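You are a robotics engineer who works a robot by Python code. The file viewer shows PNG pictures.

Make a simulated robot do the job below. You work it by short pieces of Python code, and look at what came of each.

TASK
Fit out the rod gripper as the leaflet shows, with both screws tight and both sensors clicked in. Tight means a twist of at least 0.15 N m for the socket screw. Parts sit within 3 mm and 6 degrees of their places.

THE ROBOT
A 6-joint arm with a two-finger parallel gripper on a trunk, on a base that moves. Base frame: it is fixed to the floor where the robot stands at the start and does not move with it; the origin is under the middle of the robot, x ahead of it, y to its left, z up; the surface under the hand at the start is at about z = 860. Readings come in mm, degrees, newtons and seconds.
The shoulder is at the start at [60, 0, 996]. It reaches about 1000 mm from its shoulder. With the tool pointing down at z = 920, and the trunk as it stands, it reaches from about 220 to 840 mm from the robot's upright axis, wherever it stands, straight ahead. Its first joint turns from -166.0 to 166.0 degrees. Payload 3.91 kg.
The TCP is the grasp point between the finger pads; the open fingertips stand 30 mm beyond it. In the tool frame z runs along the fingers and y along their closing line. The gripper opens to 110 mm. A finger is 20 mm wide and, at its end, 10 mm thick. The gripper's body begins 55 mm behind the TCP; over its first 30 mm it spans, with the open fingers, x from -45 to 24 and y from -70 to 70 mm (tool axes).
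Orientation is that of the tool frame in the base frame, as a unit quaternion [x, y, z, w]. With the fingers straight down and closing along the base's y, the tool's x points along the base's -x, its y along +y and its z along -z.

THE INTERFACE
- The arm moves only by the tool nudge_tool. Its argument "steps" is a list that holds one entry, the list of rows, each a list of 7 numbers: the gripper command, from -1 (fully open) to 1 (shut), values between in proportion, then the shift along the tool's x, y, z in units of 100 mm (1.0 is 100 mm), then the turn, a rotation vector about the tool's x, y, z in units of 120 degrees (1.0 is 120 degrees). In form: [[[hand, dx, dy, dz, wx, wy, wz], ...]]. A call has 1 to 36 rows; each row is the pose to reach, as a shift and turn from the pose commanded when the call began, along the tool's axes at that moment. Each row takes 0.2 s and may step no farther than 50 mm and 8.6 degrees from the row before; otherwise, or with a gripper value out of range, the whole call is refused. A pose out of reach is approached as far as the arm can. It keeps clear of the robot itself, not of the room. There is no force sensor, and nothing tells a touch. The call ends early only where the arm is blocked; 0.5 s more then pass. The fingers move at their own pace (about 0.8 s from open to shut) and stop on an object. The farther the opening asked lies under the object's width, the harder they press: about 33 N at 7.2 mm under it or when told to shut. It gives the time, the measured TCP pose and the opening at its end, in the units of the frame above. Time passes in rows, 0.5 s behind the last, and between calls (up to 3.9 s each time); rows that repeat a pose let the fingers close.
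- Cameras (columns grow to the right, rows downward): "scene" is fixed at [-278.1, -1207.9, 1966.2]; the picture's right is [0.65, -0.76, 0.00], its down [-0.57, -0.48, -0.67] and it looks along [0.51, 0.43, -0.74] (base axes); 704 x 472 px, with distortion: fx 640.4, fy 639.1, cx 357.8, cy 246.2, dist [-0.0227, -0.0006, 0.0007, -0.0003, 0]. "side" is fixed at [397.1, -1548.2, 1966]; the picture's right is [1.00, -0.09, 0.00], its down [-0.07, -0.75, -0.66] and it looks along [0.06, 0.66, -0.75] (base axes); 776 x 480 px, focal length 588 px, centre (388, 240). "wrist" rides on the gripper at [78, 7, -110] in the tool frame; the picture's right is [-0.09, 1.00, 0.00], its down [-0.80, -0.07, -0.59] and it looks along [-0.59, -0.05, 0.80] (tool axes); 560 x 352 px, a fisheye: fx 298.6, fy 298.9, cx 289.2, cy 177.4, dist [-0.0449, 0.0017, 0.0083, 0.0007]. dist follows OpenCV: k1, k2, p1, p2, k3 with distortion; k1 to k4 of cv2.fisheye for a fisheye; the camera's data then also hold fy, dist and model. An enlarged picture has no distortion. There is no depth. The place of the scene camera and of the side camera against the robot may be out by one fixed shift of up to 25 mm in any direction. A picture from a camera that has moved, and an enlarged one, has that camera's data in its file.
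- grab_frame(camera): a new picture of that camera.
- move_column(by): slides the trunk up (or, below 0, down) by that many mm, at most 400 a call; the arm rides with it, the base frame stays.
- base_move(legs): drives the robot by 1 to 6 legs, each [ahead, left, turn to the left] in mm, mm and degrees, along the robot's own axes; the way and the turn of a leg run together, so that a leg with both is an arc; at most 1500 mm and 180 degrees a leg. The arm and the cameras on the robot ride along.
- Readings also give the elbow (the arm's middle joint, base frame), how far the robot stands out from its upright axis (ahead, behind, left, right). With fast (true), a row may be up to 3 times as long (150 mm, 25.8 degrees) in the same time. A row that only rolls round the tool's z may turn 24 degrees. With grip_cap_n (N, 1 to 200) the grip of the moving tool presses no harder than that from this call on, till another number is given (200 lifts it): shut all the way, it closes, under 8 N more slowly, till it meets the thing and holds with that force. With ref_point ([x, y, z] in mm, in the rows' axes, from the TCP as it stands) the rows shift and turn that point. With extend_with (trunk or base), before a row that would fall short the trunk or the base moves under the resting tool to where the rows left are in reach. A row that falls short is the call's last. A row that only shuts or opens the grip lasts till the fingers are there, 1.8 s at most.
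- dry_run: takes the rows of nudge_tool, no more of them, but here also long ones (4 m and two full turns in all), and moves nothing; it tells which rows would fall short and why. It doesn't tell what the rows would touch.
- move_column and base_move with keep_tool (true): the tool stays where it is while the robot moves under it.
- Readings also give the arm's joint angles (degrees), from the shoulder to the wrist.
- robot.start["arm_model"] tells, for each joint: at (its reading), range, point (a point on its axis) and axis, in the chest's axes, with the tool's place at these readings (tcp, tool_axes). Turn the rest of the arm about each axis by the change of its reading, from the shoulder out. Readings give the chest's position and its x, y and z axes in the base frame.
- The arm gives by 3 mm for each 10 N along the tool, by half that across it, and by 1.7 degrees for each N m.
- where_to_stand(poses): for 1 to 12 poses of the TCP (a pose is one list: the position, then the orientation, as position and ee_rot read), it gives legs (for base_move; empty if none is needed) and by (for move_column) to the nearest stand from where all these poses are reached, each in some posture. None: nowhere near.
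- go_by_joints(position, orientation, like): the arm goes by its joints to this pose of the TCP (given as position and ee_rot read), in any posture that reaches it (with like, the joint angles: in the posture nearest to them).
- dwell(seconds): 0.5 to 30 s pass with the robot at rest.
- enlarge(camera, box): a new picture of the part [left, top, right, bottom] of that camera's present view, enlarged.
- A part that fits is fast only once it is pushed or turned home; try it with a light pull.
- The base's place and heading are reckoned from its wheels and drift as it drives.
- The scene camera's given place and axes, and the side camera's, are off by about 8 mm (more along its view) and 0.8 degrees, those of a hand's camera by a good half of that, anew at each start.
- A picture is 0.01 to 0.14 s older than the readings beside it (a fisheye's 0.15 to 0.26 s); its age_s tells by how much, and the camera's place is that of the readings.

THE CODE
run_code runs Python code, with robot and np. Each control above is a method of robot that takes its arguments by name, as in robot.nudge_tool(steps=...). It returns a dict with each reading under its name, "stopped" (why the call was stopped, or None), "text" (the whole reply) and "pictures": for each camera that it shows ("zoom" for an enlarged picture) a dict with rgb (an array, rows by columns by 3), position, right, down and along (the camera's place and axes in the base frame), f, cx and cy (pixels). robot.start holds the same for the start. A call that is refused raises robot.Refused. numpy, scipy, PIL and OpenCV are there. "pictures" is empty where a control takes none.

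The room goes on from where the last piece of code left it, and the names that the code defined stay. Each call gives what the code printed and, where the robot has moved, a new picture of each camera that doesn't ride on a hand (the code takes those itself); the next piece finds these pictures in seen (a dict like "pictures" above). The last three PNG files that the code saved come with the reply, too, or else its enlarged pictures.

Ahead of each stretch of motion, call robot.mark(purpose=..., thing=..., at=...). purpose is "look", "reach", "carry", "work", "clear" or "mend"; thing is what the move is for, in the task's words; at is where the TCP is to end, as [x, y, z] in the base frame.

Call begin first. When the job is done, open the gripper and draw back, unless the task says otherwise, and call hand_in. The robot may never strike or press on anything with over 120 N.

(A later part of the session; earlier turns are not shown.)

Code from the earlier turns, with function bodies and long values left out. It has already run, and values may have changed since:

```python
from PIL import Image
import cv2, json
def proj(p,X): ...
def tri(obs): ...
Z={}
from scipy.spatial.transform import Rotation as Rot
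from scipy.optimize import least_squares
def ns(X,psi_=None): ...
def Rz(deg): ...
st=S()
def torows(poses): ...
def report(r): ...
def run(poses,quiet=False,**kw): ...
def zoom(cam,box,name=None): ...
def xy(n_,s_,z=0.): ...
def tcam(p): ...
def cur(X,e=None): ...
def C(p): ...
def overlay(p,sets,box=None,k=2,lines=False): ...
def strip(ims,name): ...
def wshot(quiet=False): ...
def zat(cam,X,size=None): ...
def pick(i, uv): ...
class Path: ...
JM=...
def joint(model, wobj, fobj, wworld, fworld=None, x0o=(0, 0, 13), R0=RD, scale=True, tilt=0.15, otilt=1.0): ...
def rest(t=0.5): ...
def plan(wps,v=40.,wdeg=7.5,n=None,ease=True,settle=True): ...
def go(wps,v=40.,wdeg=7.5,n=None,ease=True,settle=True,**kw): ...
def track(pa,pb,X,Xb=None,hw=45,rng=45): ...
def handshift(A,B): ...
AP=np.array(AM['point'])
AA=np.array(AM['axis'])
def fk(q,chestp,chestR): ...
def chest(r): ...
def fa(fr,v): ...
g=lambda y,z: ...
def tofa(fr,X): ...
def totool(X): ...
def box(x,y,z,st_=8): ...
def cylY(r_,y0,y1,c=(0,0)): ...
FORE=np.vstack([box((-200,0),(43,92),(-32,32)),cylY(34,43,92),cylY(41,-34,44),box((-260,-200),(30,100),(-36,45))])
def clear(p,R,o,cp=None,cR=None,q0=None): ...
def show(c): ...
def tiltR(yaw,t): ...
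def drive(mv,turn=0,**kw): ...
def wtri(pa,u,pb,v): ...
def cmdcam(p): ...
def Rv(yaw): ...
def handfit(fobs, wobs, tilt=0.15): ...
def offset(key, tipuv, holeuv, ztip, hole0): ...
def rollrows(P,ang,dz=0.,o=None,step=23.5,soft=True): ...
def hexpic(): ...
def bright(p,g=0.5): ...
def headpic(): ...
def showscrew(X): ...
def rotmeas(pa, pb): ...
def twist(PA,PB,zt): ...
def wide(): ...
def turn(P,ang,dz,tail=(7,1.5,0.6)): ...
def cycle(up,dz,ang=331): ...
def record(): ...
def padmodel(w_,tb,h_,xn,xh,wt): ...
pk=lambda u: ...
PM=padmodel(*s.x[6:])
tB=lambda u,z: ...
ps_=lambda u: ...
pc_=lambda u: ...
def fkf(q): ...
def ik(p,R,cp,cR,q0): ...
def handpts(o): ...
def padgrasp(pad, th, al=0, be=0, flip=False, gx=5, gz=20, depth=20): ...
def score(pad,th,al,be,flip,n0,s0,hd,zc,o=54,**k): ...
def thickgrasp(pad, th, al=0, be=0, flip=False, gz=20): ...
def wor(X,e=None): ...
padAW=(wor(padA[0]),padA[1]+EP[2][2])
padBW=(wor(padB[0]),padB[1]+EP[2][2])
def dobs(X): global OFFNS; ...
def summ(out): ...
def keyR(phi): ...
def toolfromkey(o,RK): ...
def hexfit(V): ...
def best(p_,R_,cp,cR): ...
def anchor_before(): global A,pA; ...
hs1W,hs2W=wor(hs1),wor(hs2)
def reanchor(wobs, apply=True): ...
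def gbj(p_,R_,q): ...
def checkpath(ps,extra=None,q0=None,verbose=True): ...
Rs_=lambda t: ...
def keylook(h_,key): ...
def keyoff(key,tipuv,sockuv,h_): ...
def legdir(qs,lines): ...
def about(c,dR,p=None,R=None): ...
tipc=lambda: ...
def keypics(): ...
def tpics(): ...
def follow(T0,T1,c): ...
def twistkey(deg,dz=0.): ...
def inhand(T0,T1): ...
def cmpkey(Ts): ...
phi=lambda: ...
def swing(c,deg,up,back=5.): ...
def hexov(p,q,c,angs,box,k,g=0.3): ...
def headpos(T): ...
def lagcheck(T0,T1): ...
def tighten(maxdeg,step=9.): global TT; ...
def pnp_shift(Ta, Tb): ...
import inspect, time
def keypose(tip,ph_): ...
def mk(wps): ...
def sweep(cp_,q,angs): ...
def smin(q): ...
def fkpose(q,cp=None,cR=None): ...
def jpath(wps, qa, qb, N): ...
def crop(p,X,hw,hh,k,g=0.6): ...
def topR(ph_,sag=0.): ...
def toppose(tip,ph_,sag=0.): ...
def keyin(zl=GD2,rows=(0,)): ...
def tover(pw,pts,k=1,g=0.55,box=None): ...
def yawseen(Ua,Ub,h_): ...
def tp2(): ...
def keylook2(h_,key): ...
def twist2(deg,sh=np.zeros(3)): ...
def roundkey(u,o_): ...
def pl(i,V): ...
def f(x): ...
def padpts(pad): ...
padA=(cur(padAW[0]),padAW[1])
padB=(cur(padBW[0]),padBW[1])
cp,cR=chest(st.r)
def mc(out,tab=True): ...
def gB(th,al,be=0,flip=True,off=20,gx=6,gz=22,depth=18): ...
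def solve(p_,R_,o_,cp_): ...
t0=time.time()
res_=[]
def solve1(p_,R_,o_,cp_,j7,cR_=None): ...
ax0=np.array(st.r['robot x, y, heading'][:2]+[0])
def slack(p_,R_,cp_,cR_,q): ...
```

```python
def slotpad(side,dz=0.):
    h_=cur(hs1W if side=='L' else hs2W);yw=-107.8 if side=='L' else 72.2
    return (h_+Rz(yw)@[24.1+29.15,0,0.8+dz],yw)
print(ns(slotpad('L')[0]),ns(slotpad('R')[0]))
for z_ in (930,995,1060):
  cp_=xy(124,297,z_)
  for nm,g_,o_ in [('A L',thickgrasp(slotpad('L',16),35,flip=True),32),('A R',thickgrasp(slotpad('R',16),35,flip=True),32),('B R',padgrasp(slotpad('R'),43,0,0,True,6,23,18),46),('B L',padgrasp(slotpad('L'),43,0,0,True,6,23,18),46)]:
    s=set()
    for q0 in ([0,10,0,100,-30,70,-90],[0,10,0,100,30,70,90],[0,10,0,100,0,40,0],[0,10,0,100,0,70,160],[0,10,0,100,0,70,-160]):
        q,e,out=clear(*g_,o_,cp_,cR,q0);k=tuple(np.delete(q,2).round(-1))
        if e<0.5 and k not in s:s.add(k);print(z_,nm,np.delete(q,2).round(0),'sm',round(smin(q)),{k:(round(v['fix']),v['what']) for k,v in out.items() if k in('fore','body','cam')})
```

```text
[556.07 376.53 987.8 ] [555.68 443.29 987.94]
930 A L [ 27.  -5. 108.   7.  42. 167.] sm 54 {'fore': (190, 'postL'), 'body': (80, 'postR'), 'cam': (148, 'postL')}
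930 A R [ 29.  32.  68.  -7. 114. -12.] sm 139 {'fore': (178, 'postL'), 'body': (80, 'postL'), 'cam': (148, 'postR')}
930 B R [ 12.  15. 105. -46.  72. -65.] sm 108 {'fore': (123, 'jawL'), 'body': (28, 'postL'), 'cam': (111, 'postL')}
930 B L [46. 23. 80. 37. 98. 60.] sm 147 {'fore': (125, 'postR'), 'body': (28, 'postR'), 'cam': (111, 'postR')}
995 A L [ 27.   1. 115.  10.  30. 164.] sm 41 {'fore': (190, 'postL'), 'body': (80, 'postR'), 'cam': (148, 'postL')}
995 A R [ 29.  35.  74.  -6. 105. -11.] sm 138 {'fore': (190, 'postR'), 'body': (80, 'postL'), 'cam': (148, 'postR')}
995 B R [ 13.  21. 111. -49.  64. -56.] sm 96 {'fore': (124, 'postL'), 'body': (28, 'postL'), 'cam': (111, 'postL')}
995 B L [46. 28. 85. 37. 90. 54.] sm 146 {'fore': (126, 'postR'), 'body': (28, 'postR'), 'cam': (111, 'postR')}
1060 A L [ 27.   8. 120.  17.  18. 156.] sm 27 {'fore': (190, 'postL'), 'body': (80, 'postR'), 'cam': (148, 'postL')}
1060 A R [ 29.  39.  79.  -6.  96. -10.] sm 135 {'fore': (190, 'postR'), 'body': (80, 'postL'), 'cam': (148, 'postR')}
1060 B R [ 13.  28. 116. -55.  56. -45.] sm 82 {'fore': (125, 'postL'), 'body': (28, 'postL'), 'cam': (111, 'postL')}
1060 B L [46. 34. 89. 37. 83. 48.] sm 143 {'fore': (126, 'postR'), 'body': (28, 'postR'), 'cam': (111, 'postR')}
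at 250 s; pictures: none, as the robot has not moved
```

```python
pA_,RA_=thickgrasp(padA,35,4,flip=True)
robot.mark(purpose='reach',thing='near V pad',at=[float(v) for v in pA_])
drive(xy(3,-128,0));wshot();cp,cR=chest(st.r);print(ns(cp),ns(np.array(st.r['robot x, y, heading'][:2]+[0])),ns(st.p))
Image.fromarray(cv2.resize(bright(st.w,0.7),None,fx=2,fy=2)).save('a.png')
```

```text
t: 251.6
position: [550.2, -200.4, 984.4]
ee_rot: [-0.568, 0.782, -0.205, 0.153]
opening: 29.2
joint angles: [-29.3, 24.4, 0.0, 107.3, -40.3, 33.7, -11.3]
elbow: [197.8, -258.7, 1408.2]
trunk travel left (down, up): [-411.0, 129.0]
robot x, y, heading: [20.6, -322.3, 0.2]
stands out: [565.0, 280.0, 280.0, 280.0]
chest position: [25.1, -323.3, 994.8]
chest axes: [[1.0, 0.0039, -0.0006], [-0.0039, 1.0, -0.0005], [0.0006, 0.0005, 1.0]]
t 251.6 pos [550.2, -200.4, 984.4] err [-2.1   0.48  0.14] rot err [0.13 0.06 0.11] open 29.2 J [-29.3, 24.4, 0.0, 107.3, -40.3, 33.7, -11.3] stop None
hand [ 553.24 -199.95  983.34] -cmd [ 0.94  0.93 -0.92] rot [0.02 0.11 0.26] | read-hand(tool) [ 1.4  1.9 -2.3]
[124.3 299.5 994.8] [119.71 299.95   0.  ] [587.38  19.35 984.26]
at 252 s; pictures: scene, side, a.png
```

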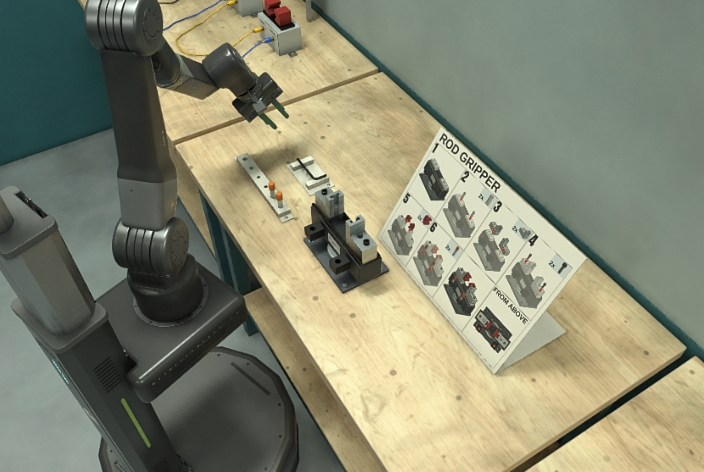

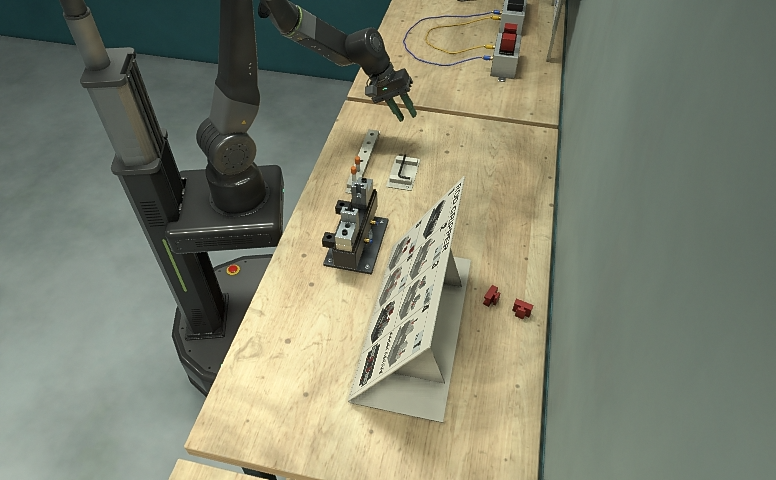

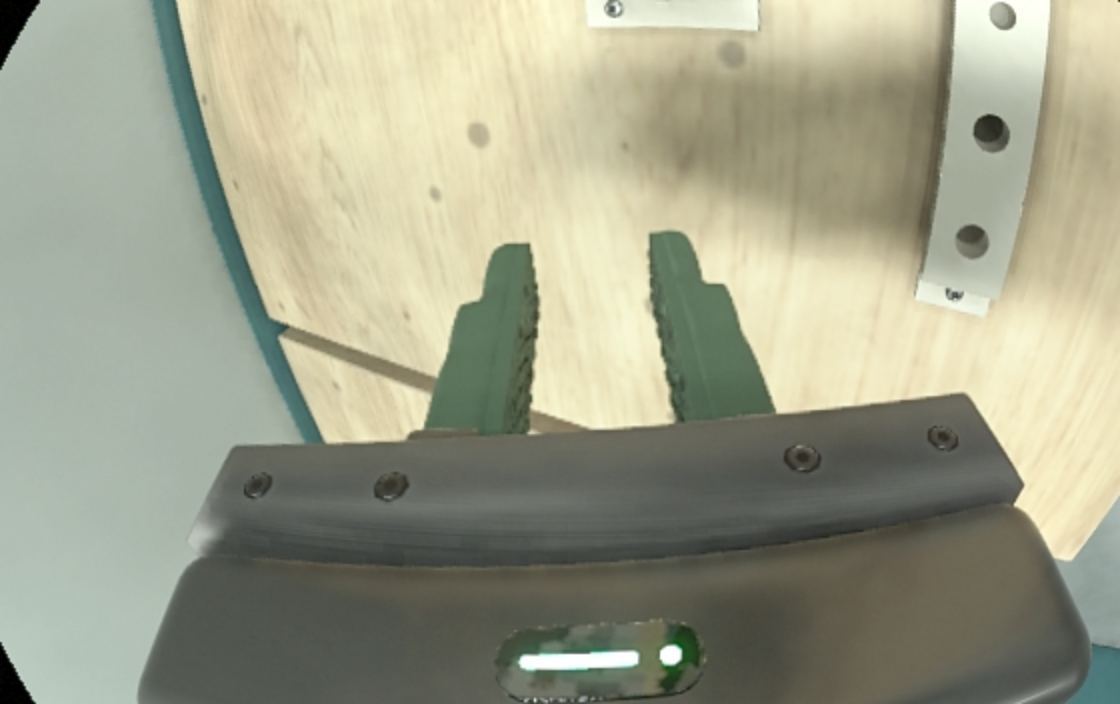

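```python
print(FORE.min(0),FORE.max(0));print(AP,AA)
def armline(q,cp_,cR_):
    fr,ax,pt=fkf(np.array(q,float));return cp_+np.array(pt)@cR_.T,np.array(ax)@cR_.T
pt,ax=armline(st.r['joint angles'],cp,cR);print(pt.round(0),st.r['elbow'])
padA=(cur(padAW[0]),padAW[1]);padB=(cur(padBW[0]),padBW[1])
for z_ in (995,1040,1080,1120):
    cp_=np.r_[cp[:2],z_]
    for nm,g_,o_ in [('A',thickgrasp(padA,35,4,flip=True),44),('B',gB(43,18,0,True,gz=23),88)]:
        q,e,out=clear(*g_,o_,cp_,cR,[22,65,0,40,-30,70,-90]);pt,ax=armline(q,cp_,cR)
        print(z_,nm,np.delete(q,2).round(0),'slack',slack(*g_,cp_,cR,q),'elbow',ns(pt[2]).round(0),'wrist',ns(pt[4]).round(0),summ(out)['fore'])
# picture of the elbow for its size
E_=np.array(st.r['elbow']);pt,ax=armline(st.r['joint angles'],cp,cR)
sc_=dict(seen['scene']);sc_.update(cam='scene',ep=st.ep);si_=dict(seen['side']);si_.update(cam='side',ep=st.ep)
def ring(c,a_,r_):
    u=np.cross(a_,[0,0,1.]);u/=np.linalg.norm(u);v=np.cross(a_,u);t=np.linspace(0,6.28,30)[:,None];return c+r_*(np.cos(t)*u+np.sin(t)*v)
sets=[np.vstack([ring(E_+ax[2]*d_,ax[2],55) for d_ in(-60,60)]),np.linspace(pt[1],E_,12),np.linspace(E_,pt[4],12)]
strip([overlay(sc_,sets,[40,0,340,330],2),overlay(si_,sets,[150,0,450,260],2)],'a.png')
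```

```text
[-260.  -34.  -41.] [ 41. 100.  45.]
[[  59.4    0.  -179.8]
 [  59.2   -0.1    0.2]
 [ 100.5    5.1  122.3]
 [ 149.9   11.2  423.3]
 [ 257.5   24.5  359.9]
 [ 506.7  -10.3  330.5]
 [ 506.7  -10.3  260.5]] [[ 0.    0.   -1.  ]
 [-0.12  0.99  0.  ]
 [ 0.    0.    0.  ]
 [-0.12  0.99  0.  ]
 [ 0.99  0.12 -0.12]
 [-0.12  0.99 -0.  ]
 [ 0.    0.   -1.  ]]
[[  84. -323.  815.]
 [  84. -323.  995.]
 [ 199. -258. 1407.]
 [ 245. -232. 1293.]
 [ 453. -171. 1162.]
 [ 486. -182. 1101.]] [197.8, -258.7, 1408.2]
995 A [ 22.  78.  19. -34.  91. -75.] slack 20 elbow [ 590.  307. 1134.] wrist [ 941.  383. 1074.] (39, 133, 109, 'jawL')
995 B [ 22.  80.  21. -44.  77. -88.] slack 22 elbow [ 594.  308. 1119.] wrist [ 943.  379. 1047.] (33, 99, 101, 'jawL')
1040 A [ 22.  80.  21. -34.  88. -73.] slack 24 elbow [ 595.  307. 1161.] wrist [ 941.  383. 1074.] (43, 134, 113, 'postL')
1040 B [ 22.  83.  22. -45.  75. -85.] slack 24 elbow [ 600.  309. 1143.] wrist [ 943.  379. 1047.] (35, 99, 103, 'jawL')
1080 A [ 22.  83.  22. -34.  85. -71.] slack 24 elbow [ 601.  308. 1180.] wrist [ 941.  383. 1074.] (45, 134, 118, 'postL')
1080 B [ 22.  86.  21. -45.  72. -83.] slack 22 elbow [ 605.  310. 1159.] wrist [ 943.  379. 1047.] (37, 99, 106, 'postL')
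1120 A [ 22.  87.  21. -34.  83. -70.] slack 24 elbow [ 606.  308. 1195.] wrist [ 941.  383. 1074.] (45, 134, 123, 'postL')
1120 B [ 22.  90.  20. -46.  71. -81.] slack 20 elbow [ 609.  310. 1171.] wrist [ 943.  379. 1047.] (39, 99, 107, 'postL')
at 252 s; pictures: a.png
```

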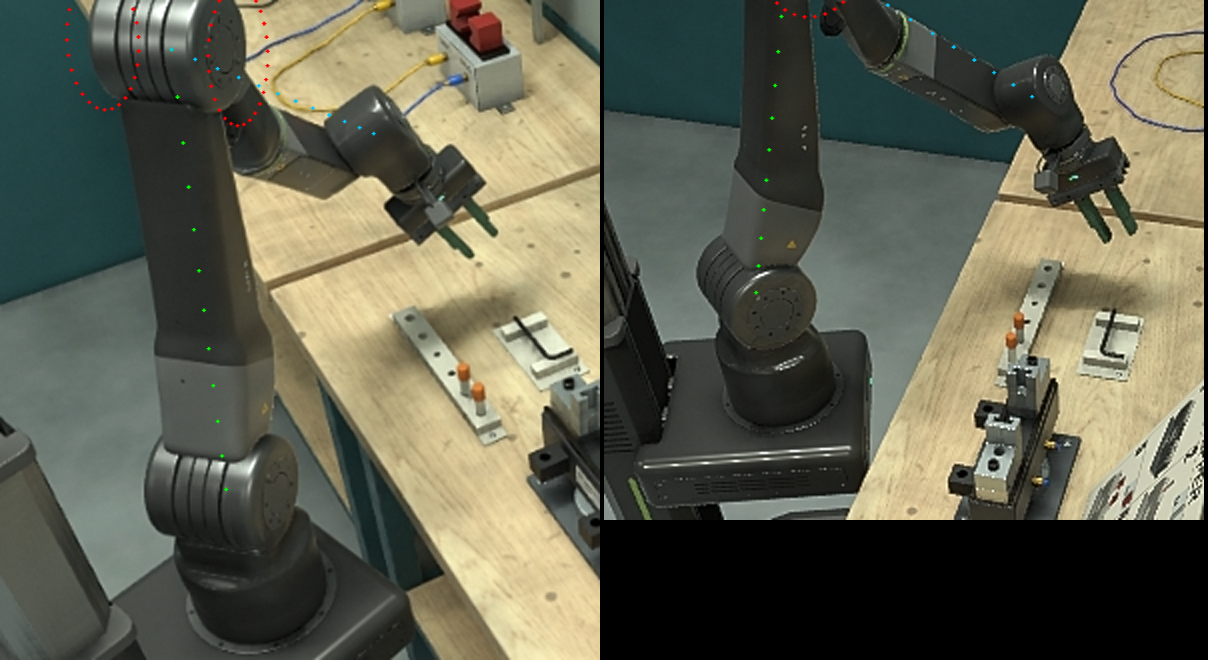

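```python
Xb,rs_=tri([(C(sc_),np.array([156.5,65])),(C(si_),np.array([264.5,11]))]);print(Xb,rs_)
fr=fk(st.r['joint angles'],cp,cR);BR=[fr[k][0].T@(Xb-fr[k][1]) for k in(3,4)]
def extra_arm(q,cp_):
    fr=fk(q,cp_,cR);pt,ax=armline(q,cp_,cR)
    br=np.array([fr[k][0]@v+fr[k][1] for k,v in zip((3,4),BR)]);ua=np.linspace(pt[1],pt[2],15)
    d1=dobs(br);d2=dobs(ua);return dict(br=(round(min(d1['fix'],d1['leaf'],d1['table'])-20),ns(br[0]).round(0)),ua=round(min(d2['fix'],d2['leaf'])-60))
cp_=cp+[0,0,50]
for nm,g_,o_ in [('A',thickgrasp(padA,35,4,flip=True),44),('B',gB(43,18,0,True,gz=23),88)]:
    q,e,out=clear(*g_,o_,cp_,cR,[22,65,0,40,-30,70,-90]);print(nm,extra_arm(q,cp_))
def chk(ps,cp_=None,q0=None,extra=None,every=1):
    cp_=chest(st.r)[0] if cp_ is None else cp_;q0=np.array(st.r['joint angles'] if q0 is None else q0);o=[]
    for i,(p_,R_,o_) in enumerate(ps):
        q,e,out=clear(p_,R_,max(o_,6),cp_,cR,q0)
        if extra is not None:out['held']=dobs(p_+extra@R_.T)
        L_=min((v['leaf'],k) for k,v in out.items());W_=min((v['wall'],k) for k,v in out.items());F_=min((v['fix'],k,v['what']) for k,v in out.items());T_=min((v['table'],k) for k,v in out.items());x_=extra_arm(q,cp_)
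        if every and (i%every==0 or i==len(ps)-1):print(ns(p_).round(0),np.delete(q,2).round(0),'e%.1f dq%d sm%d'%(e,np.abs(q-q0).max(),smin(q)),'leaf %d %s wall %d %s'%(*L_,*W_),'fix %d %s %s tab %d %s'%(*F_,*T_),'br',x_['br'][0],'ua',x_['ua'])
        q0=q;o.append([e,L_[0],W_[0],F_[0],T_[0],x_['br'][0],x_['ua']])
    o=np.array(o);print('worst: e',o[:,0].max().round(1),'leaf,wall,fix,table,br,ua',o[:,1:].min(0).round(0));return o
pA_,RA_=thickgrasp(padA,35,4,flip=True);preA=pA_-RA_[:,2]*45+xy(-4,-45,8)
sv=st.p.copy();st.p=st.p+[0,0,50]
from scipy.spatial.transform import Slerp
sl=Slerp([0,1],Rot.from_matrix([st.R,RA_]));print(np.degrees(Rot.from_matrix(RA_@st.R.T).magnitude()))
wps=[(xy(760,170,1035),sl(0.5).as_matrix(),40),(xy(880,330,1000),sl(0.92).as_matrix(),46),(preA,RA_,46)]
P=Path().to(wps,v=42,wdeg=7.5);ps=P.done();st.p=sv;chk(ps,cp_);print(len(ps))
```

```text
[ 230.56 -264.89 1319.25] [array([-0.3, -1. ]), array([-0.1,  0.8])]
A {'br': (98, array([ 659.,  333., 1098.])), 'ua': 76}
B {'br': (87, array([ 660.,  335., 1077.])), 'ua': 62}
51.53615144803857
[ 603.   30. 1034.] [-27.  26. 104. -37.  36. -16.] e0.0 dq5 sm55 leaf 338 cam wall 399 fing fix 127 fing blk1 tab 134 fing br 432 ua 275
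[ 632.   52. 1035.] [-23.  28.  99. -32.  40. -24.] e0.0 dq8 sm63 leaf 311 cam wall 370 fing fix 121 fing blk1 tab 134 fing br 419 ua 275
[ 665.   78. 1035.] [-18.  31.  93. -28.  46. -32.] e0.0 dq7 sm72 leaf 279 cam wall 336 body fix 119 fing blk1 tab 134 fing br 402 ua 275
[ 696.  106. 1035.] [-14.  34.  87. -25.  51. -38.] e0.0 dq6 sm81 leaf 247 cam wall 300 body fix 123 fing blk1 tab 134 fing br 383 ua 275
[ 726.  134. 1035.] [-10.  37.  81. -24.  57. -43.] e0.0 dq6 sm89 leaf 216 cam wall 265 body fix 136 fing blk1 tab 135 fing br 363 ua 274
[ 754.  163. 1035.] [ -6.  41.  75. -24.  63. -47.] e0.0 dq6 sm94 leaf 184 cam wall 232 body fix 146 fing blk2 tab 135 fing br 342 ua 269
[ 782.  194. 1034.] [ -3.  45.  68. -24.  68. -50.] e0.0 dq6 sm96 leaf 152 cam wall 200 body fix 162 fing blk2 tab 135 fing br 319 ua 263
[ 811.  225. 1029.] [  0.  50.  61. -25.  74. -53.] e0.0 dq7 sm95 leaf 123 cam wall 167 body fix 183 fing blk2 tab 131 fing br 293 ua 250
[ 838.  258. 1021.] [  3.  55.  53. -26.  79. -57.] e0.0 dq8 sm90 leaf 99 cam wall 136 body fix 208 fing blk2 tab 125 fing br 266 ua 230
[ 862.  291. 1012.] [  6.  60.  44. -28.  85. -60.] e0.0 dq8 sm83 leaf 77 cam wall 107 body fix 231 fore postL tab 117 fing br 235 ua 206
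[ 879.  326. 1001.] [  9.  65.  37. -30.  90. -62.] e0.0 dq7 sm75 leaf 61 cam wall 83 body fix 204 fore jawL tab 108 fing br 205 ua 180
[890. 362. 987.] [ 12.  69.  32. -31.  91. -65.] e0.0 dq4 sm69 leaf 54 cam wall 69 body fix 181 fore jawL tab 95 fing br 180 ua 159
[902. 398. 968.] [ 15.  73.  27. -32.  92. -68.] e0.0 dq5 sm61 leaf 68 cam wall 55 body fix 157 fore jawL tab 76 fing br 154 ua 133
[909. 419. 955.] [ 16.  76.  23. -33.  93. -70.] e0.0 dq3 sm55 leaf 74 fing wall 47 body fix 145 fore jawL tab 63 fing br 137 ua 115
[911. 426. 951.] [ 17.  77.  21. -33.  93. -70.] e0.0 dq1 sm53 leaf 70 fing wall 45 body fix 141 fore jawL tab 59 fing br 132 ua 108
[911. 426. 950.] [ 17.  77.  21. -33.  93. -70.] e0.0 dq0 sm53 leaf 69 fing wall 45 body fix 141 fore jawL tab 59 fing br 132 ua 108
worst: e 0.0 leaf,wall,fix,table,br,ua [ 55.  45. 120.  59. 132. 108.]
16
at 252 s; pictures: none, as the robot has not moved
```

```python
z0_=st.r['chest position'][2];r=robot.move_column(by=50);st.r=r;st.p=st.p+[0,0,50];report(r);print(r['chest position'],z0_)
P=Path().to(wps,v=42,wdeg=7.5);P.run();wshot();cp,cR=chest(st.r)
Xa=padA[0]+[0,0,15];pw=zat('wrist',(padA[0]*0.7+padB[0]*0.3)+[0,0,15],190);b=zat('side',(Xa+st.p)/2+xy(15,0,0));Z['w_pa0'],Z['si_pa0']=pw,b
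tips=np.array([st.p+st.R@[x_,y_,30] for x_ in(-10,10) for y_ in(-23,23)])
strip([overlay(pw,[padpts(padA),padpts(padB)],k=1),overlay(b,[padpts(padA),padpts(padB),tips],[60,0,710,480],2)],'a.png')
```

```text
t 252.8 pos [551.2, -200.2, 1034.9] err [-1.1   0.68  0.64] rot err [0.13 0.06 0.11] open 29.2 J [-29.2, 24.3, 0.0, 107.3, -40.2, 33.8, -11.5] stop None
[26.4, -322.7, 1045.7] 994.8
t 257.0 pos [732.3, -685.4, 948.3] err [-1.19  2.73 -2.17] rot err [0.36 0.17 0.14] open 45.3 J [16.5, 76.3, 0.0, 23.7, -32.9, 91.9, -69.7] stop None
hand [ 733.62 -684.78  946.05] -cmd [ 0.14  3.35 -4.42] rot [0.27 0.27 0.39] | read-hand(tool) [ 2.3  0.8 -1.1]
at 257 s; pictures: scene, side, a.png
```

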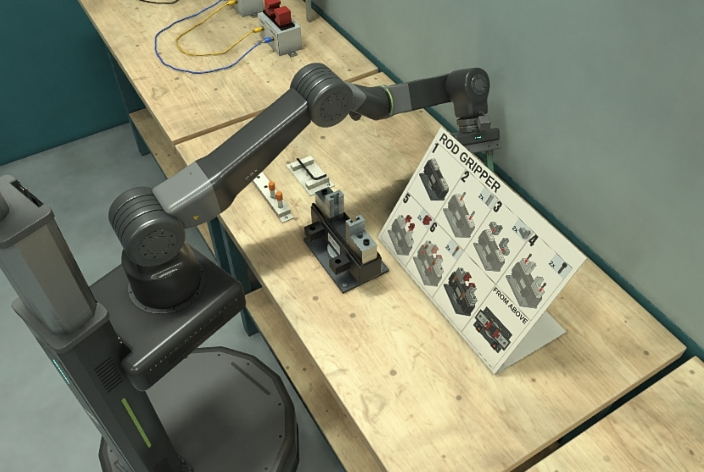

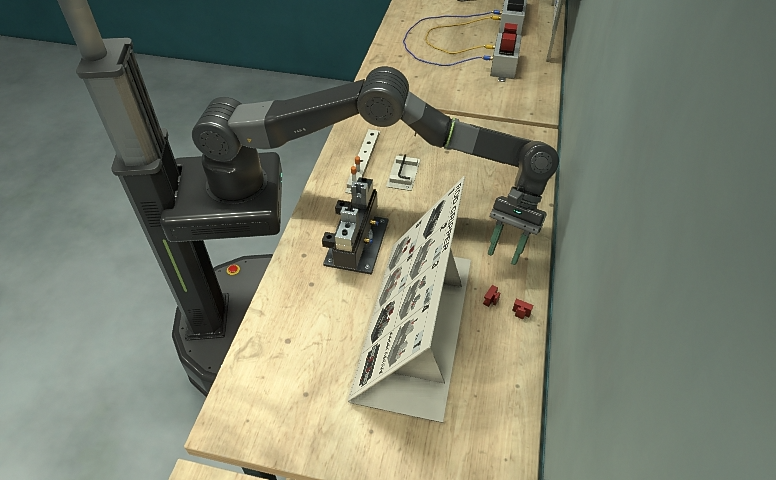

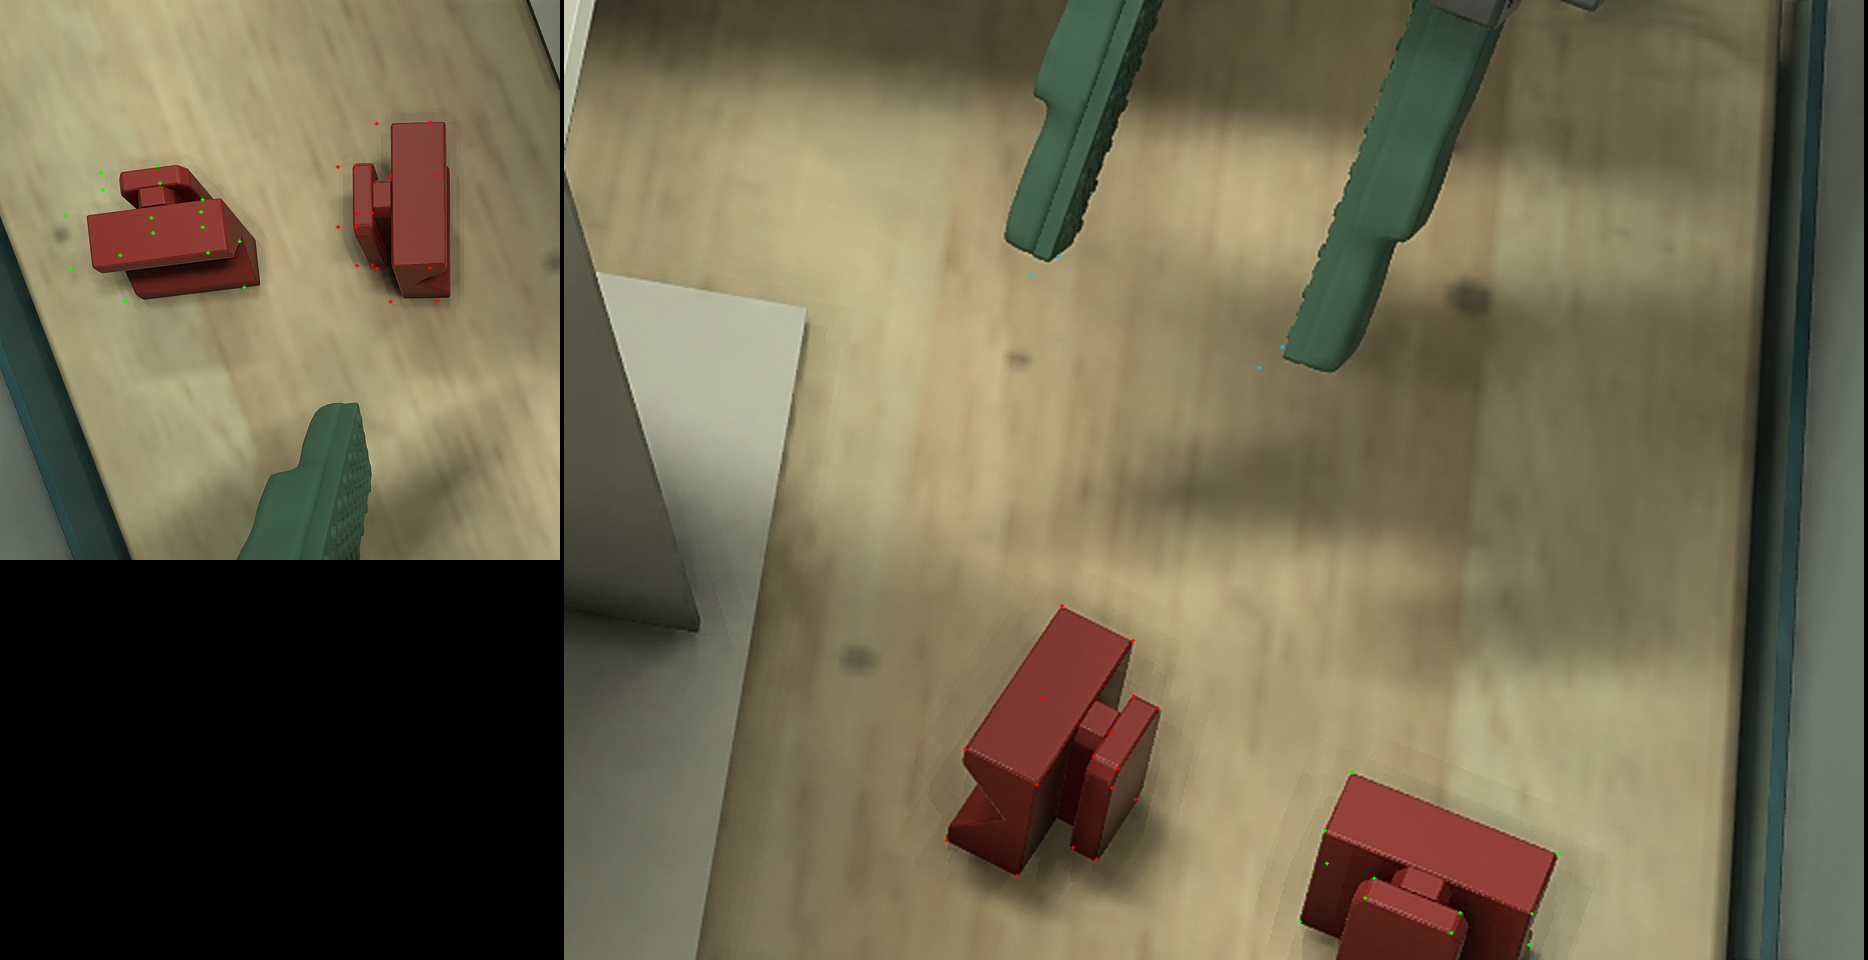

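```python
oA={'BLt':(391,124),'VLt':(445,122),'VRt':(446,264),'BRt':(393,266),'VR0':(450,297),'BR0':(405,298)}
oB={'BRt':(87,216),'BLt':(222,198),'VLt':(227,251),'VRt':(92,269),'VL0':(259,285),'VR0':(142,298)}
st.bx=[[0,0,560,560],[60,0,710,480]];st.ks=[1,2]
oo=22.65;fs=[([10,oo,30],(1048,261)),([-10,oo,30],(1072,243)),([10,-oo,30],(1283,356))]
print([ (proj(C(b),st.p+st.R@np.array(v_))-[60,0])*2+[564,0] for v_,u in fs])
def truehand(pw,obs,b,fs,z_prior=None):
    # returns true TCP - commanded TCP, and a small rotation
    def f(x):
        R_=Rot.from_rotvec(x[3:],degrees=True).as_matrix()@st.h[1];p_=st.p+x[:3];tc=tcam(pw);r_=[]
        for X,u in obs:r_.append((proj(tc,R_.T@(X-p_))-u)/1.0)
        for v_,u in fs:r_.append((proj(C(b),p_+R_@np.array(v_,float))-u)/2.0)
        return np.r_[np.concatenate(r_),x[3:]/0.3]
    s=least_squares(f,np.zeros(6),loss='soft_l1');print('true-cmd',ns(s.x[:3]).round(2),'rot',s.x[3:].round(2),'res',f(s.x).round(1));return s.x
obs=[(padA[0]+Rz(padA[1])@PM[k],np.array(u,float)) for k,u in oA.items()]+[(padB[0]+Rz(padB[1])@PM[k],np.array(u,float)) for k,u in oB.items()]
x1=truehand(pw,obs,b,[]);x2=truehand(pw,obs,b,[(v_,pick(1,u)) for v_,u in fs])
```

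```text
[array([1034.41,  276.2 ]), array([1060.07,  256.92]), array([1257.74,  367.01])]
true-cmd [ 4.14 -3.72 -0.37] rot [ 0.13  0.02 -0.35] res [ 1.2 -0.9 -0.1 -0.3 -0.6  0.8  0.  -0.2 -0.4  0.4 -0.8  0.2 -0.6 -0.3 -0.6  0.7  0.1 -0.1  0.3 -1.6  1.2  0.1  0.8  1.1  0.4  0.1 -1.2]
true-cmd [ 3.91 -3.81 -0.11] rot [ 0.13 -0.04 -0.28] res [ 1.  -0.7 -0.3 -0.1 -1.   0.9 -0.3 -0.2 -0.6  0.5 -1.   0.2 -0.3 -0.5 -0.5  0.7  0.1 -0.1  0.5 -1.8  1.2 -0.1  1.   0.8  2.2  0.9  2.4  0.5 -0.8 -0.   0.4
 -0.1 -0.9]
at 257 s; pictures: none, as the robot has not moved
```

```python
offA=(x1[:3]+x2[:3])/2
pA_,RA_=thickgrasp(padA,35,2,flip=True,gz=20.5);pA_=pA_+Rz(padA[1])@[0,4,0]
pc_=pA_-offA
wps=[(pc_-RA_[:,2]*24+xy(0,-8,2),RA_,46),(pc_,RA_,40)]
P=Path().to(wps,v=24);ps=P.done();chk([(p_+offA,R_,o_) for p_,R_,o_ in ps],every=2)
dr=robot.dry_run(steps=[torows(ps)])['text'];print(dr)
if 'every row' in dr:
    run(ps);wshot()
    def intool(pad,p_,R_): return (padpts(pad)-p_)@R_
    pw=zoom('wrist',[230,50,380,200]);b=zat('side',padA[0]+[0,0,25]);Z['w_pa1'],Z['si_pa1']=pw,b
    cb,bxb=crop(b,padA[0]+[0,0,25],130,130,3,0.7)
    strip([tover(pw,intool(padA,pA_,RA_),g=0.7),cb],'a.png')
```

```text
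[915. 433. 948.] [ 17.  78.  20. -33.  93. -71.] e0.0 dq3 sm51 leaf 67 fing wall 40 body fix 141 fore jawL tab 56 fing br 129 ua 102
[912. 471. 933.] [ 20.  80.  19. -33.  92. -72.] e0.0 dq1 sm49 leaf 46 fing wall 41 body fix 129 fore jawL tab 41 fing br 113 ua 85
[908. 497. 910.] [ 22.  81.  20. -34.  89. -72.] e0.0 dq1 sm51 leaf 40 fore wall 46 body fix 117 fore postL tab 18 fing br 100 ua 75
[907. 500. 906.] [ 22.  81.  21. -34.  88. -72.] e0.0 dq0 sm51 leaf 38 fore wall 46 body fix 115 fore postL tab 14 fing br 98 ua 73
worst: e 0.0 leaf,wall,fix,table,br,ua [ 39.  41. 116.  15.  98.  73.]
every row is in reach
t 258.6 pos [702.0, -757.9, 903.7] err [ 0.33  1.32 -2.65] rot err [0.44 0.31 0.1 ] open 40.4 J [22.5, 80.2, 0.0, 22.6, -33.6, 87.6, -71.5] stop None
hand [ 701.03 -757.79  902.54] -cmd [-0.64  1.43 -3.81] rot [0.4  0.34 0.31] | read-hand(tool) [ 0.3 -0.8 -1.2]
at 259 s; pictures: scene, side, a.png
```

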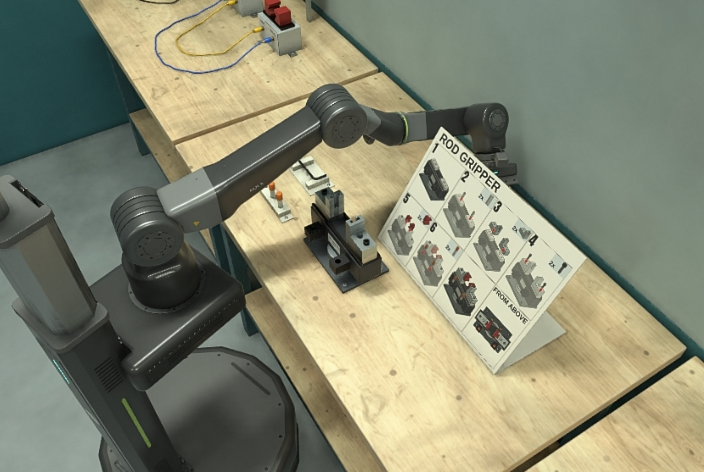

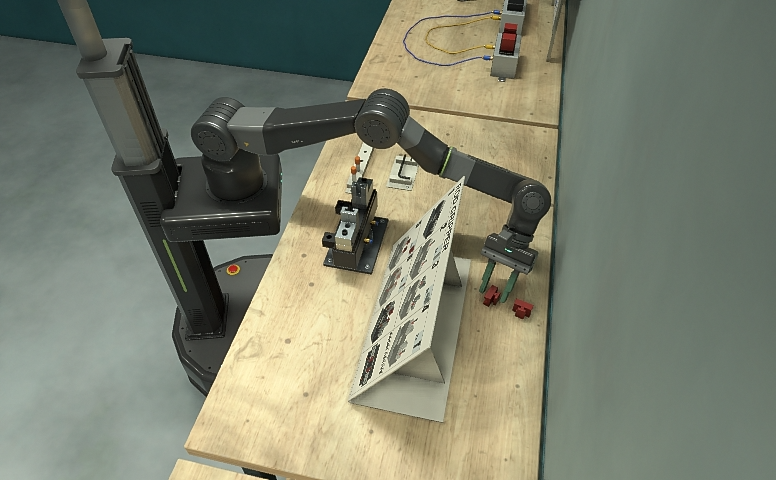

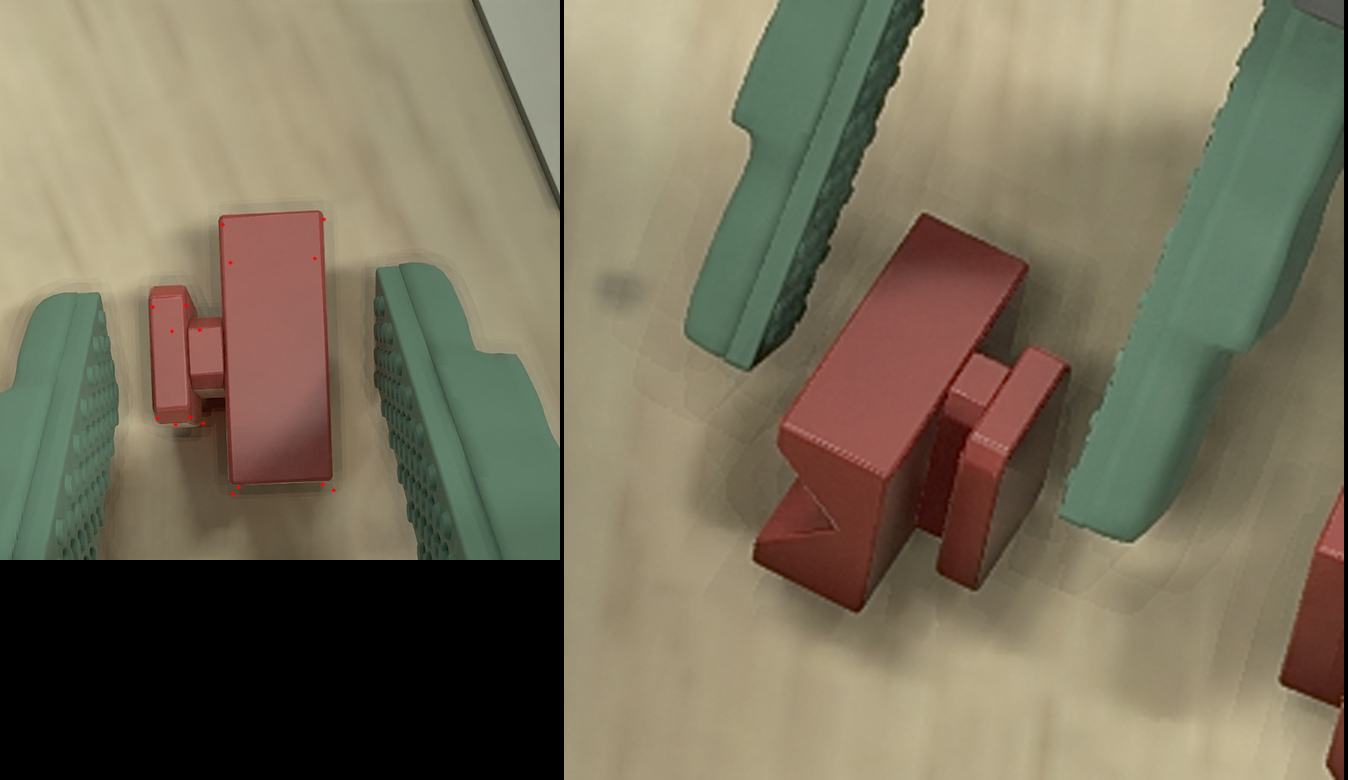

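```python
st.bx=[[0,0,560,560],bxb];st.ks=[1,3]
oA={'BLt':(220,216),'VLt':(323,211),'VRt':(332,478.5),'BRt':(229,483.5)}
obs=[(padA[0]+Rz(padA[1])@PM[k],np.array(u,float)) for k,u in oA.items()];oo=20.2
x1=truehand(pw,obs,b,[([10,oo,30],pick(1,(752,370))),([10,-oo,30],pick(1,(1060,517)))])
pt_=st.p+x1[:3];tipA=Rz(-padA[1])@(pt_+st.h[1]@[0,0,30]-padA[0]);print('tip centre in pad frame',tipA.round(1))
if abs(tipA[2]-20.5)<2.2:
    robot.mark(purpose='carry',thing='near V pad to the right jaw',at=[float(v) for v in thickgrasp(slotpad('R',17),35,flip=True)[0]])
    pg_=st.p.copy();P=Path().row(o=0).to([(pg_+[0,0,12]-RA_[:,2]*10,RA_,0)],v=12);P.run();wshot()
    pw=zoom('wrist',[230,50,380,200]);Xp=st.p+st.R@[0,0,30];b=zat('side',Xp);Z['w_pa2'],Z['si_pa2']=pw,b
    cb,bxb=crop(b,Xp,110,110,4,0.7)
    strip([cv2.resize(bright(pw,0.7)[150:530,80:420],None,fx=2,fy=2,interpolation=cv2.INTER_CUBIC),cb],'a.png')
```

```text
true-cmd [ 4.35 -5.22  0.19] rot [-0.03  0.02 -0.06] res [ 1.2 -1.  -0.9 -0.5 -1.2  2.1  1.5  0.5  0.9 -0.7 -1.4 -2.4 -0.1  0.1 -0.2]
tip centre in pad frame [ 2.3  2.5 20.9]
t 260.7 pos [705.7, -754.6, 923.9] err [ 0.61  0.01 -2.64] rot err [ 0.09 -0.03  0.09] open 25.4 J [22.1, 79.1, 0.0, 21.8, -33.7, 89.1, -71.9] stop None
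hand [ 704.35 -754.74  921.67] -cmd [-0.73 -0.13 -4.87] rot [0.09 0.17 0.26] | read-hand(tool) [ 0.5 -1.  -2.3]
at 261 s; pictures: scene, side, a.png
```

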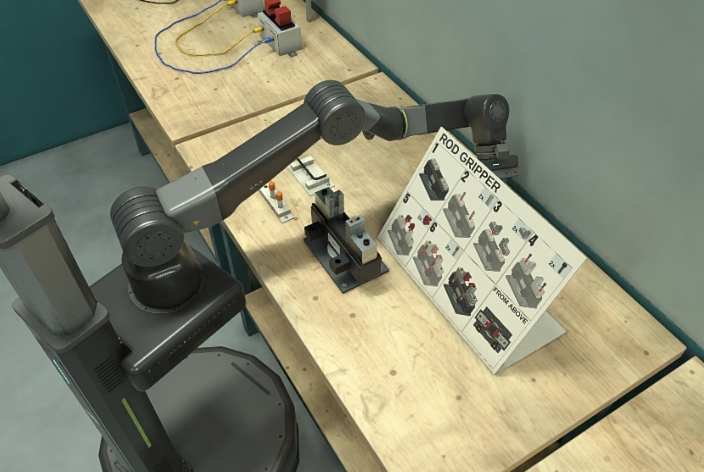

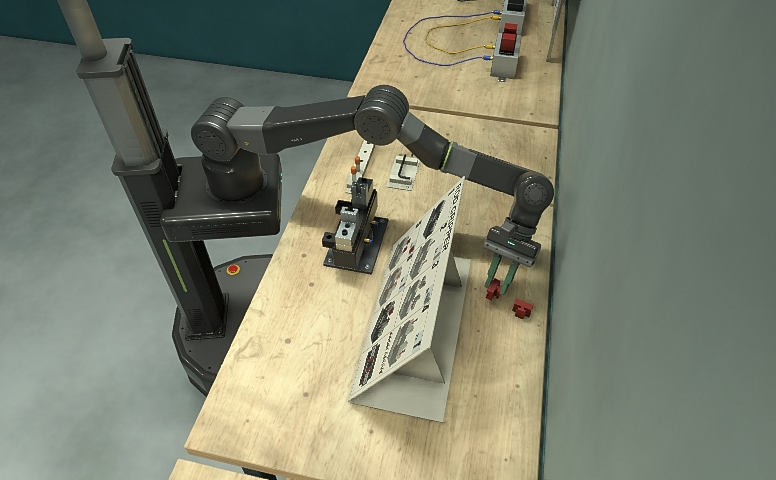

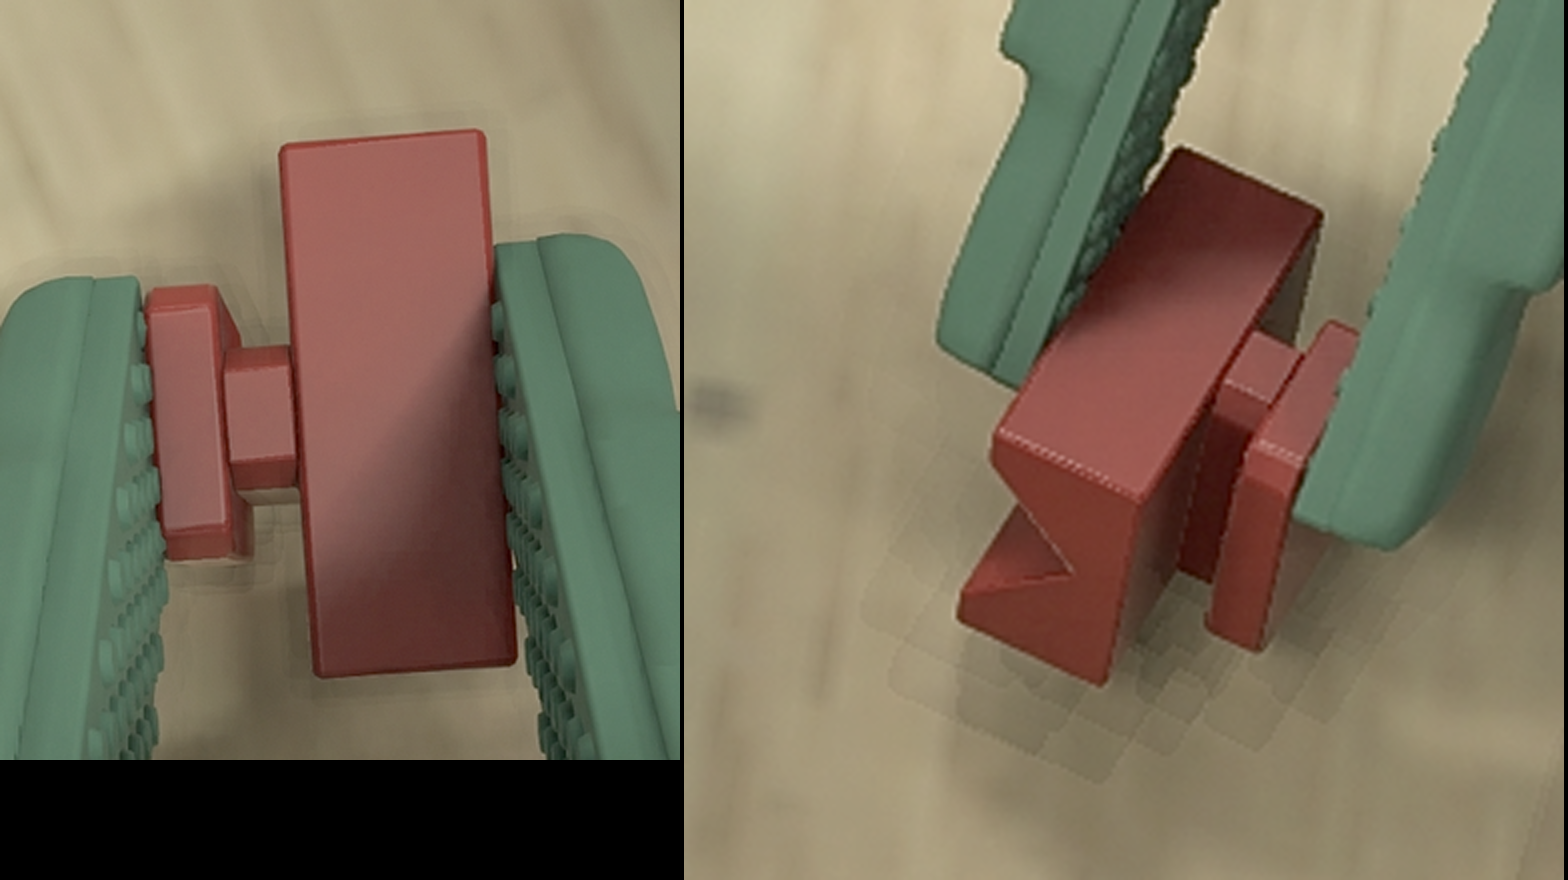

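```python
def padinhand(pw,ow,fixed,t0_,Rp0,zprior=0.7):
    # pad pose in the tool frame; fixed: [(pic,{name:uv})] give its rotation (own free shift)
    tc=tcam(pw);Rh=st.h[1]
    def f(x):
        Rp=Rot.from_rotvec(x[3:6],degrees=True).as_matrix()@Rp0;r_=[]
        r_.append((proj(tc,x[:3]+np.array([PM[k] for k in ow])@Rp.T)-np.array(list(ow.values()))).ravel()/1.2)
        for q,d in fixed:
            e=proj(C(q),st.p+(x[:3]+np.array([PM[k] for k in d])@Rp.T)@Rh.T)-np.array(list(d.values()));r_.append((e-e.mean(0)).ravel()/0.6)
        return np.r_[np.concatenate(r_),(x[2]-t0_[2])/zprior,x[3:]/8]
    s=least_squares(f,np.r_[t0_,0,0,0],loss='soft_l1');print('pad in tool',s.x[:3].round(2),'prior',np.round(t0_,2),'rot',s.x[3:].round(2),'rms',np.sqrt(np.mean(f(s.x)**2)).round(2))
    return s.x[:3],Rot.from_rotvec(s.x[3:6],degrees=True).as_matrix()@Rp0
ow={k:np.array(u)/2+[80,150] for k,u in {'BLt':(279,147),'VLt':(485,129),'VRt':(518,663),'BRt':(313,679)}.items()}
osd={k:(np.array(u)-[684,0])/4+bxb[:2] for k,u in {'VRt':(1178,147),'BRt':(1324,213),'BLt':(1141,501),'VLt':(995,433),'VL0':(957,616),'BL0':(1106,686),'TbL0':(1259,652),'TfL0':(1209,630)}.items()}
p_n,R_n=thickgrasp((np.zeros(3),0),35,0,flip=True,gz=20.9);p_n=p_n+[0,2.5,0]
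tA,RpA=padinhand(pw,ow,[(b,osd)],R_n.T@(-p_n),R_n.T)
def toolforpad(pad,t_,Rp): R_=Rz(pad[1])@Rp.T;return pad[0]-R_@t_,R_
HELD=tA+np.array(list(PM.values()))@RpA.T
pI,RI=toolforpad(slotpad('R',30+14),tA,RpA)
sl=Slerp([0,1],Rot.from_matrix([st.R,RI]));print(np.degrees(Rot.from_matrix(RI@st.R.T).magnitude()))
wps=[(xy(900,420,965),sl(0.0).as_matrix(),0),(xy(862,315,1020),sl(0.06).as_matrix(),0),(xy(760,262,1075),sl(0.18).as_matrix(),0),(xy(640,290,1115),sl(0.45).as_matrix(),0),(xy(580,385,1112),sl(0.85).as_matrix(),0),(pI+[0,0,14],RI,0),(pI,RI,0)]
P=Path().to(wps,v=40,wdeg=7.5);ps=P.done();chk([(p_,R_,26) for p_,R_,_ in ps],extra=HELD);print(len(ps),ns(pI))
```

```text
pad in tool [-15.04  -1.98  45.92] prior [-14.04  -2.    45.69] rot [-0.24  0.26  0.51] rms 1.02
70.71372532775023
[905. 482. 934.] [ 21.  78.  22. -34.  90. -71.] e0.0 dq1 sm53 leaf 48 fing wall 48 body fix 126 fore postL tab 26 held br 113 ua 91
[906. 453. 948.] [ 19.  77.  23. -33.  92. -70.] e0.0 dq2 sm55 leaf 54 held wall 48 body fix 137 fore jawL tab 41 held br 126 ua 104
[900. 419. 965.] [ 16.  74.  26. -33.  93. -67.] e0.0 dq2 sm60 leaf 67 held wall 54 body fix 151 fore jawL tab 57 held br 145 ua 123
[888. 386. 982.] [ 14.  71.  29. -32.  95. -64.] e0.0 dq3 sm65 leaf 53 cam wall 64 body fix 168 fore jawL tab 74 held br 166 ua 143
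[876. 352. 999.] [ 11.  69.  31. -31.  97. -61.] e0.0 dq3 sm70 leaf 53 cam wall 73 fore fix 188 fore jawL tab 91 held br 187 ua 161
[ 865.  321. 1016.] [  8.  67.  33. -29. 100. -58.] e0.0 dq2 sm73 leaf 74 cam wall 81 fore fix 207 fore jawL tab 108 held br 206 ua 175
[ 847.  295. 1033.] [  6.  64.  35. -28. 102. -54.] e0.0 dq3 sm78 leaf 97 cam wall 94 fore fix 226 fore jawL tab 125 held br 226 ua 191
[ 815.  274. 1051.] [  4.  59.  42. -26. 102. -49.] e0.0 dq6 sm88 leaf 105 held wall 121 fore fix 210 held body tab 143 held br 252 ua 213
[ 778.  262. 1067.] [  3.  54.  50. -24. 102. -44.] e0.0 dq7 sm99 leaf 106 fing wall 152 fore fix 180 held body tab 159 held br 277 ua 233
[ 746.  264. 1082.] [  3.  49.  55. -22. 103. -40.] e0.0 dq5 sm107 leaf 102 fing wall 178 fore fix 152 held jawL tab 174 held br 293 ua 247
[ 708.  272. 1097.] [  3.  44.  61. -20. 103. -35.] e0.0 dq5 sm116 leaf 108 fing wall 206 fore fix 122 held jawL tab 189 held br 309 ua 259
[ 670.  281. 1110.] [  4.  40.  67. -17. 104. -30.] e0.0 dq5 sm124 leaf 119 body wall 236 fore fix 99 held postL tab 202 held br 326 ua 268
[ 638.  291. 1115.] [  5.  36.  71. -15. 104. -25.] e0.0 dq4 sm131 leaf 124 body wall 260 fore fix 78 held postL tab 207 held br 338 ua 271
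[ 617.  306. 1115.] [  7.  34.  74. -12. 105. -21.] e0.0 dq4 sm135 leaf 123 body wall 274 fore fix 62 held postL tab 207 held br 343 ua 272
[ 601.  330. 1114.] [ 11.  33.  76. -10. 105. -17.] e0.0 dq3 sm138 leaf 123 body wall 284 fore fix 51 held postL tab 206 held br 343 ua 272
[ 589.  359. 1113.] [ 16.  32.  77.  -9. 105. -15.] e0.0 dq4 sm139 leaf 128 body wall 293 fore fix 49 held postL tab 205 held br 341 ua 272
[ 579.  389. 1112.] [ 21.  32.  77.  -8. 105. -13.] e0.0 dq4 sm140 leaf 126 body wall 303 fore fix 48 held postL tab 204 held br 339 ua 272
[ 571.  433. 1101.] [ 27.  33.  76.  -7. 104. -12.] e0.0 dq6 sm139 leaf 128 body wall 305 fore fix 37 held postR tab 193 held br 330 ua 271
[ 569.  441. 1088.] [ 29.  35.  77.  -6. 103. -11.] e0.0 dq1 sm138 leaf 122 fore wall 305 fore fix 23 held postR tab 180 held br 323 ua 270
[ 569.  441. 1079.] [ 29.  35.  77.  -6. 102. -11.] e0.0 dq1 sm138 leaf 116 fore wall 305 fore fix 15 held postR tab 171 held br 319 ua 270
[ 569.  441. 1078.] [ 29.  35.  77.  -6. 101. -11.] e0.0 dq0 sm138 leaf 115 fore wall 305 fore fix 14 held postR tab 170 held br 319 ua 270
worst: e 0.0 leaf,wall,fix,table,br,ua [ 49.  48.  15.  27. 113.  91.]
21 [ 569.46  441.18 1078.25]
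at 261 s; pictures: none, as the robot has not moved
```

```python
wps[-2]=(pI+[0,0,14]-xy(3,-3,0),RI,0);wps[-1]=(pI-xy(3,-3,0),RI,0)
Path().to(wps,v=40,wdeg=7.5).run();wshot()
def jawpts(side):
    h_=cur(hs1W if side=='L' else hs2W);yw=-107.8 if side=='L' else 72.2;o_=h_+Rz(yw)@[24.1,0,0]
    return {k:o_+Rz(yw)@np.array(v) for k,v in JS.items()}
JS=dict(JM);JS.update({'s1':(17.1,11.4,30.4),'s2':(17.1,-11.4,30.4),'s3':(24.4,11.4,30.4),'s4':(24.4,-11.4,30.4),'o1':(28.1,6.4,30.4),'o2':(28.1,-6.4,30.4)})
def slotlook(side,key,dz=10):
    X=slotpad(side)[0]+[0,0,30+dz];pw=zoom('wrist',[225,40,385,200]);a=zat('scene',X);b=zat('side',X)
    Z['w_'+key],Z['sc_'+key],Z['si_'+key]=pw,a,b
    ca,bxa=crop(a,X,85,110,4,0.7);cb,bxb=crop(b,X,80,110,4,0.7);st.bx=[[0,0,560,560],bxa,bxb];st.ks=[1,4,4];st.ps=[pw,a,b]
    strip([bright(pw,0.7),ca,cb],'a.png')
slotlook('R','pa3')
```

```text
t 265.2 pos [401.6, -598.7, 1077.2] err [ 1.17 -0.51 -1.05] rot err [0.42 0.29 0.23] open 25.4 J [29.1, 35.4, 0.0, 77.6, -6.7, 101.4, -11.3] stop None
hand [ 401.22 -598.76 1076.05] -cmd [ 0.78 -0.57 -2.2 ] rot [0.36 0.23 0.4 ] | read-hand(tool) [ 0.4  0.2 -1.1]
at 265 s; pictures: scene, side, a.png
```

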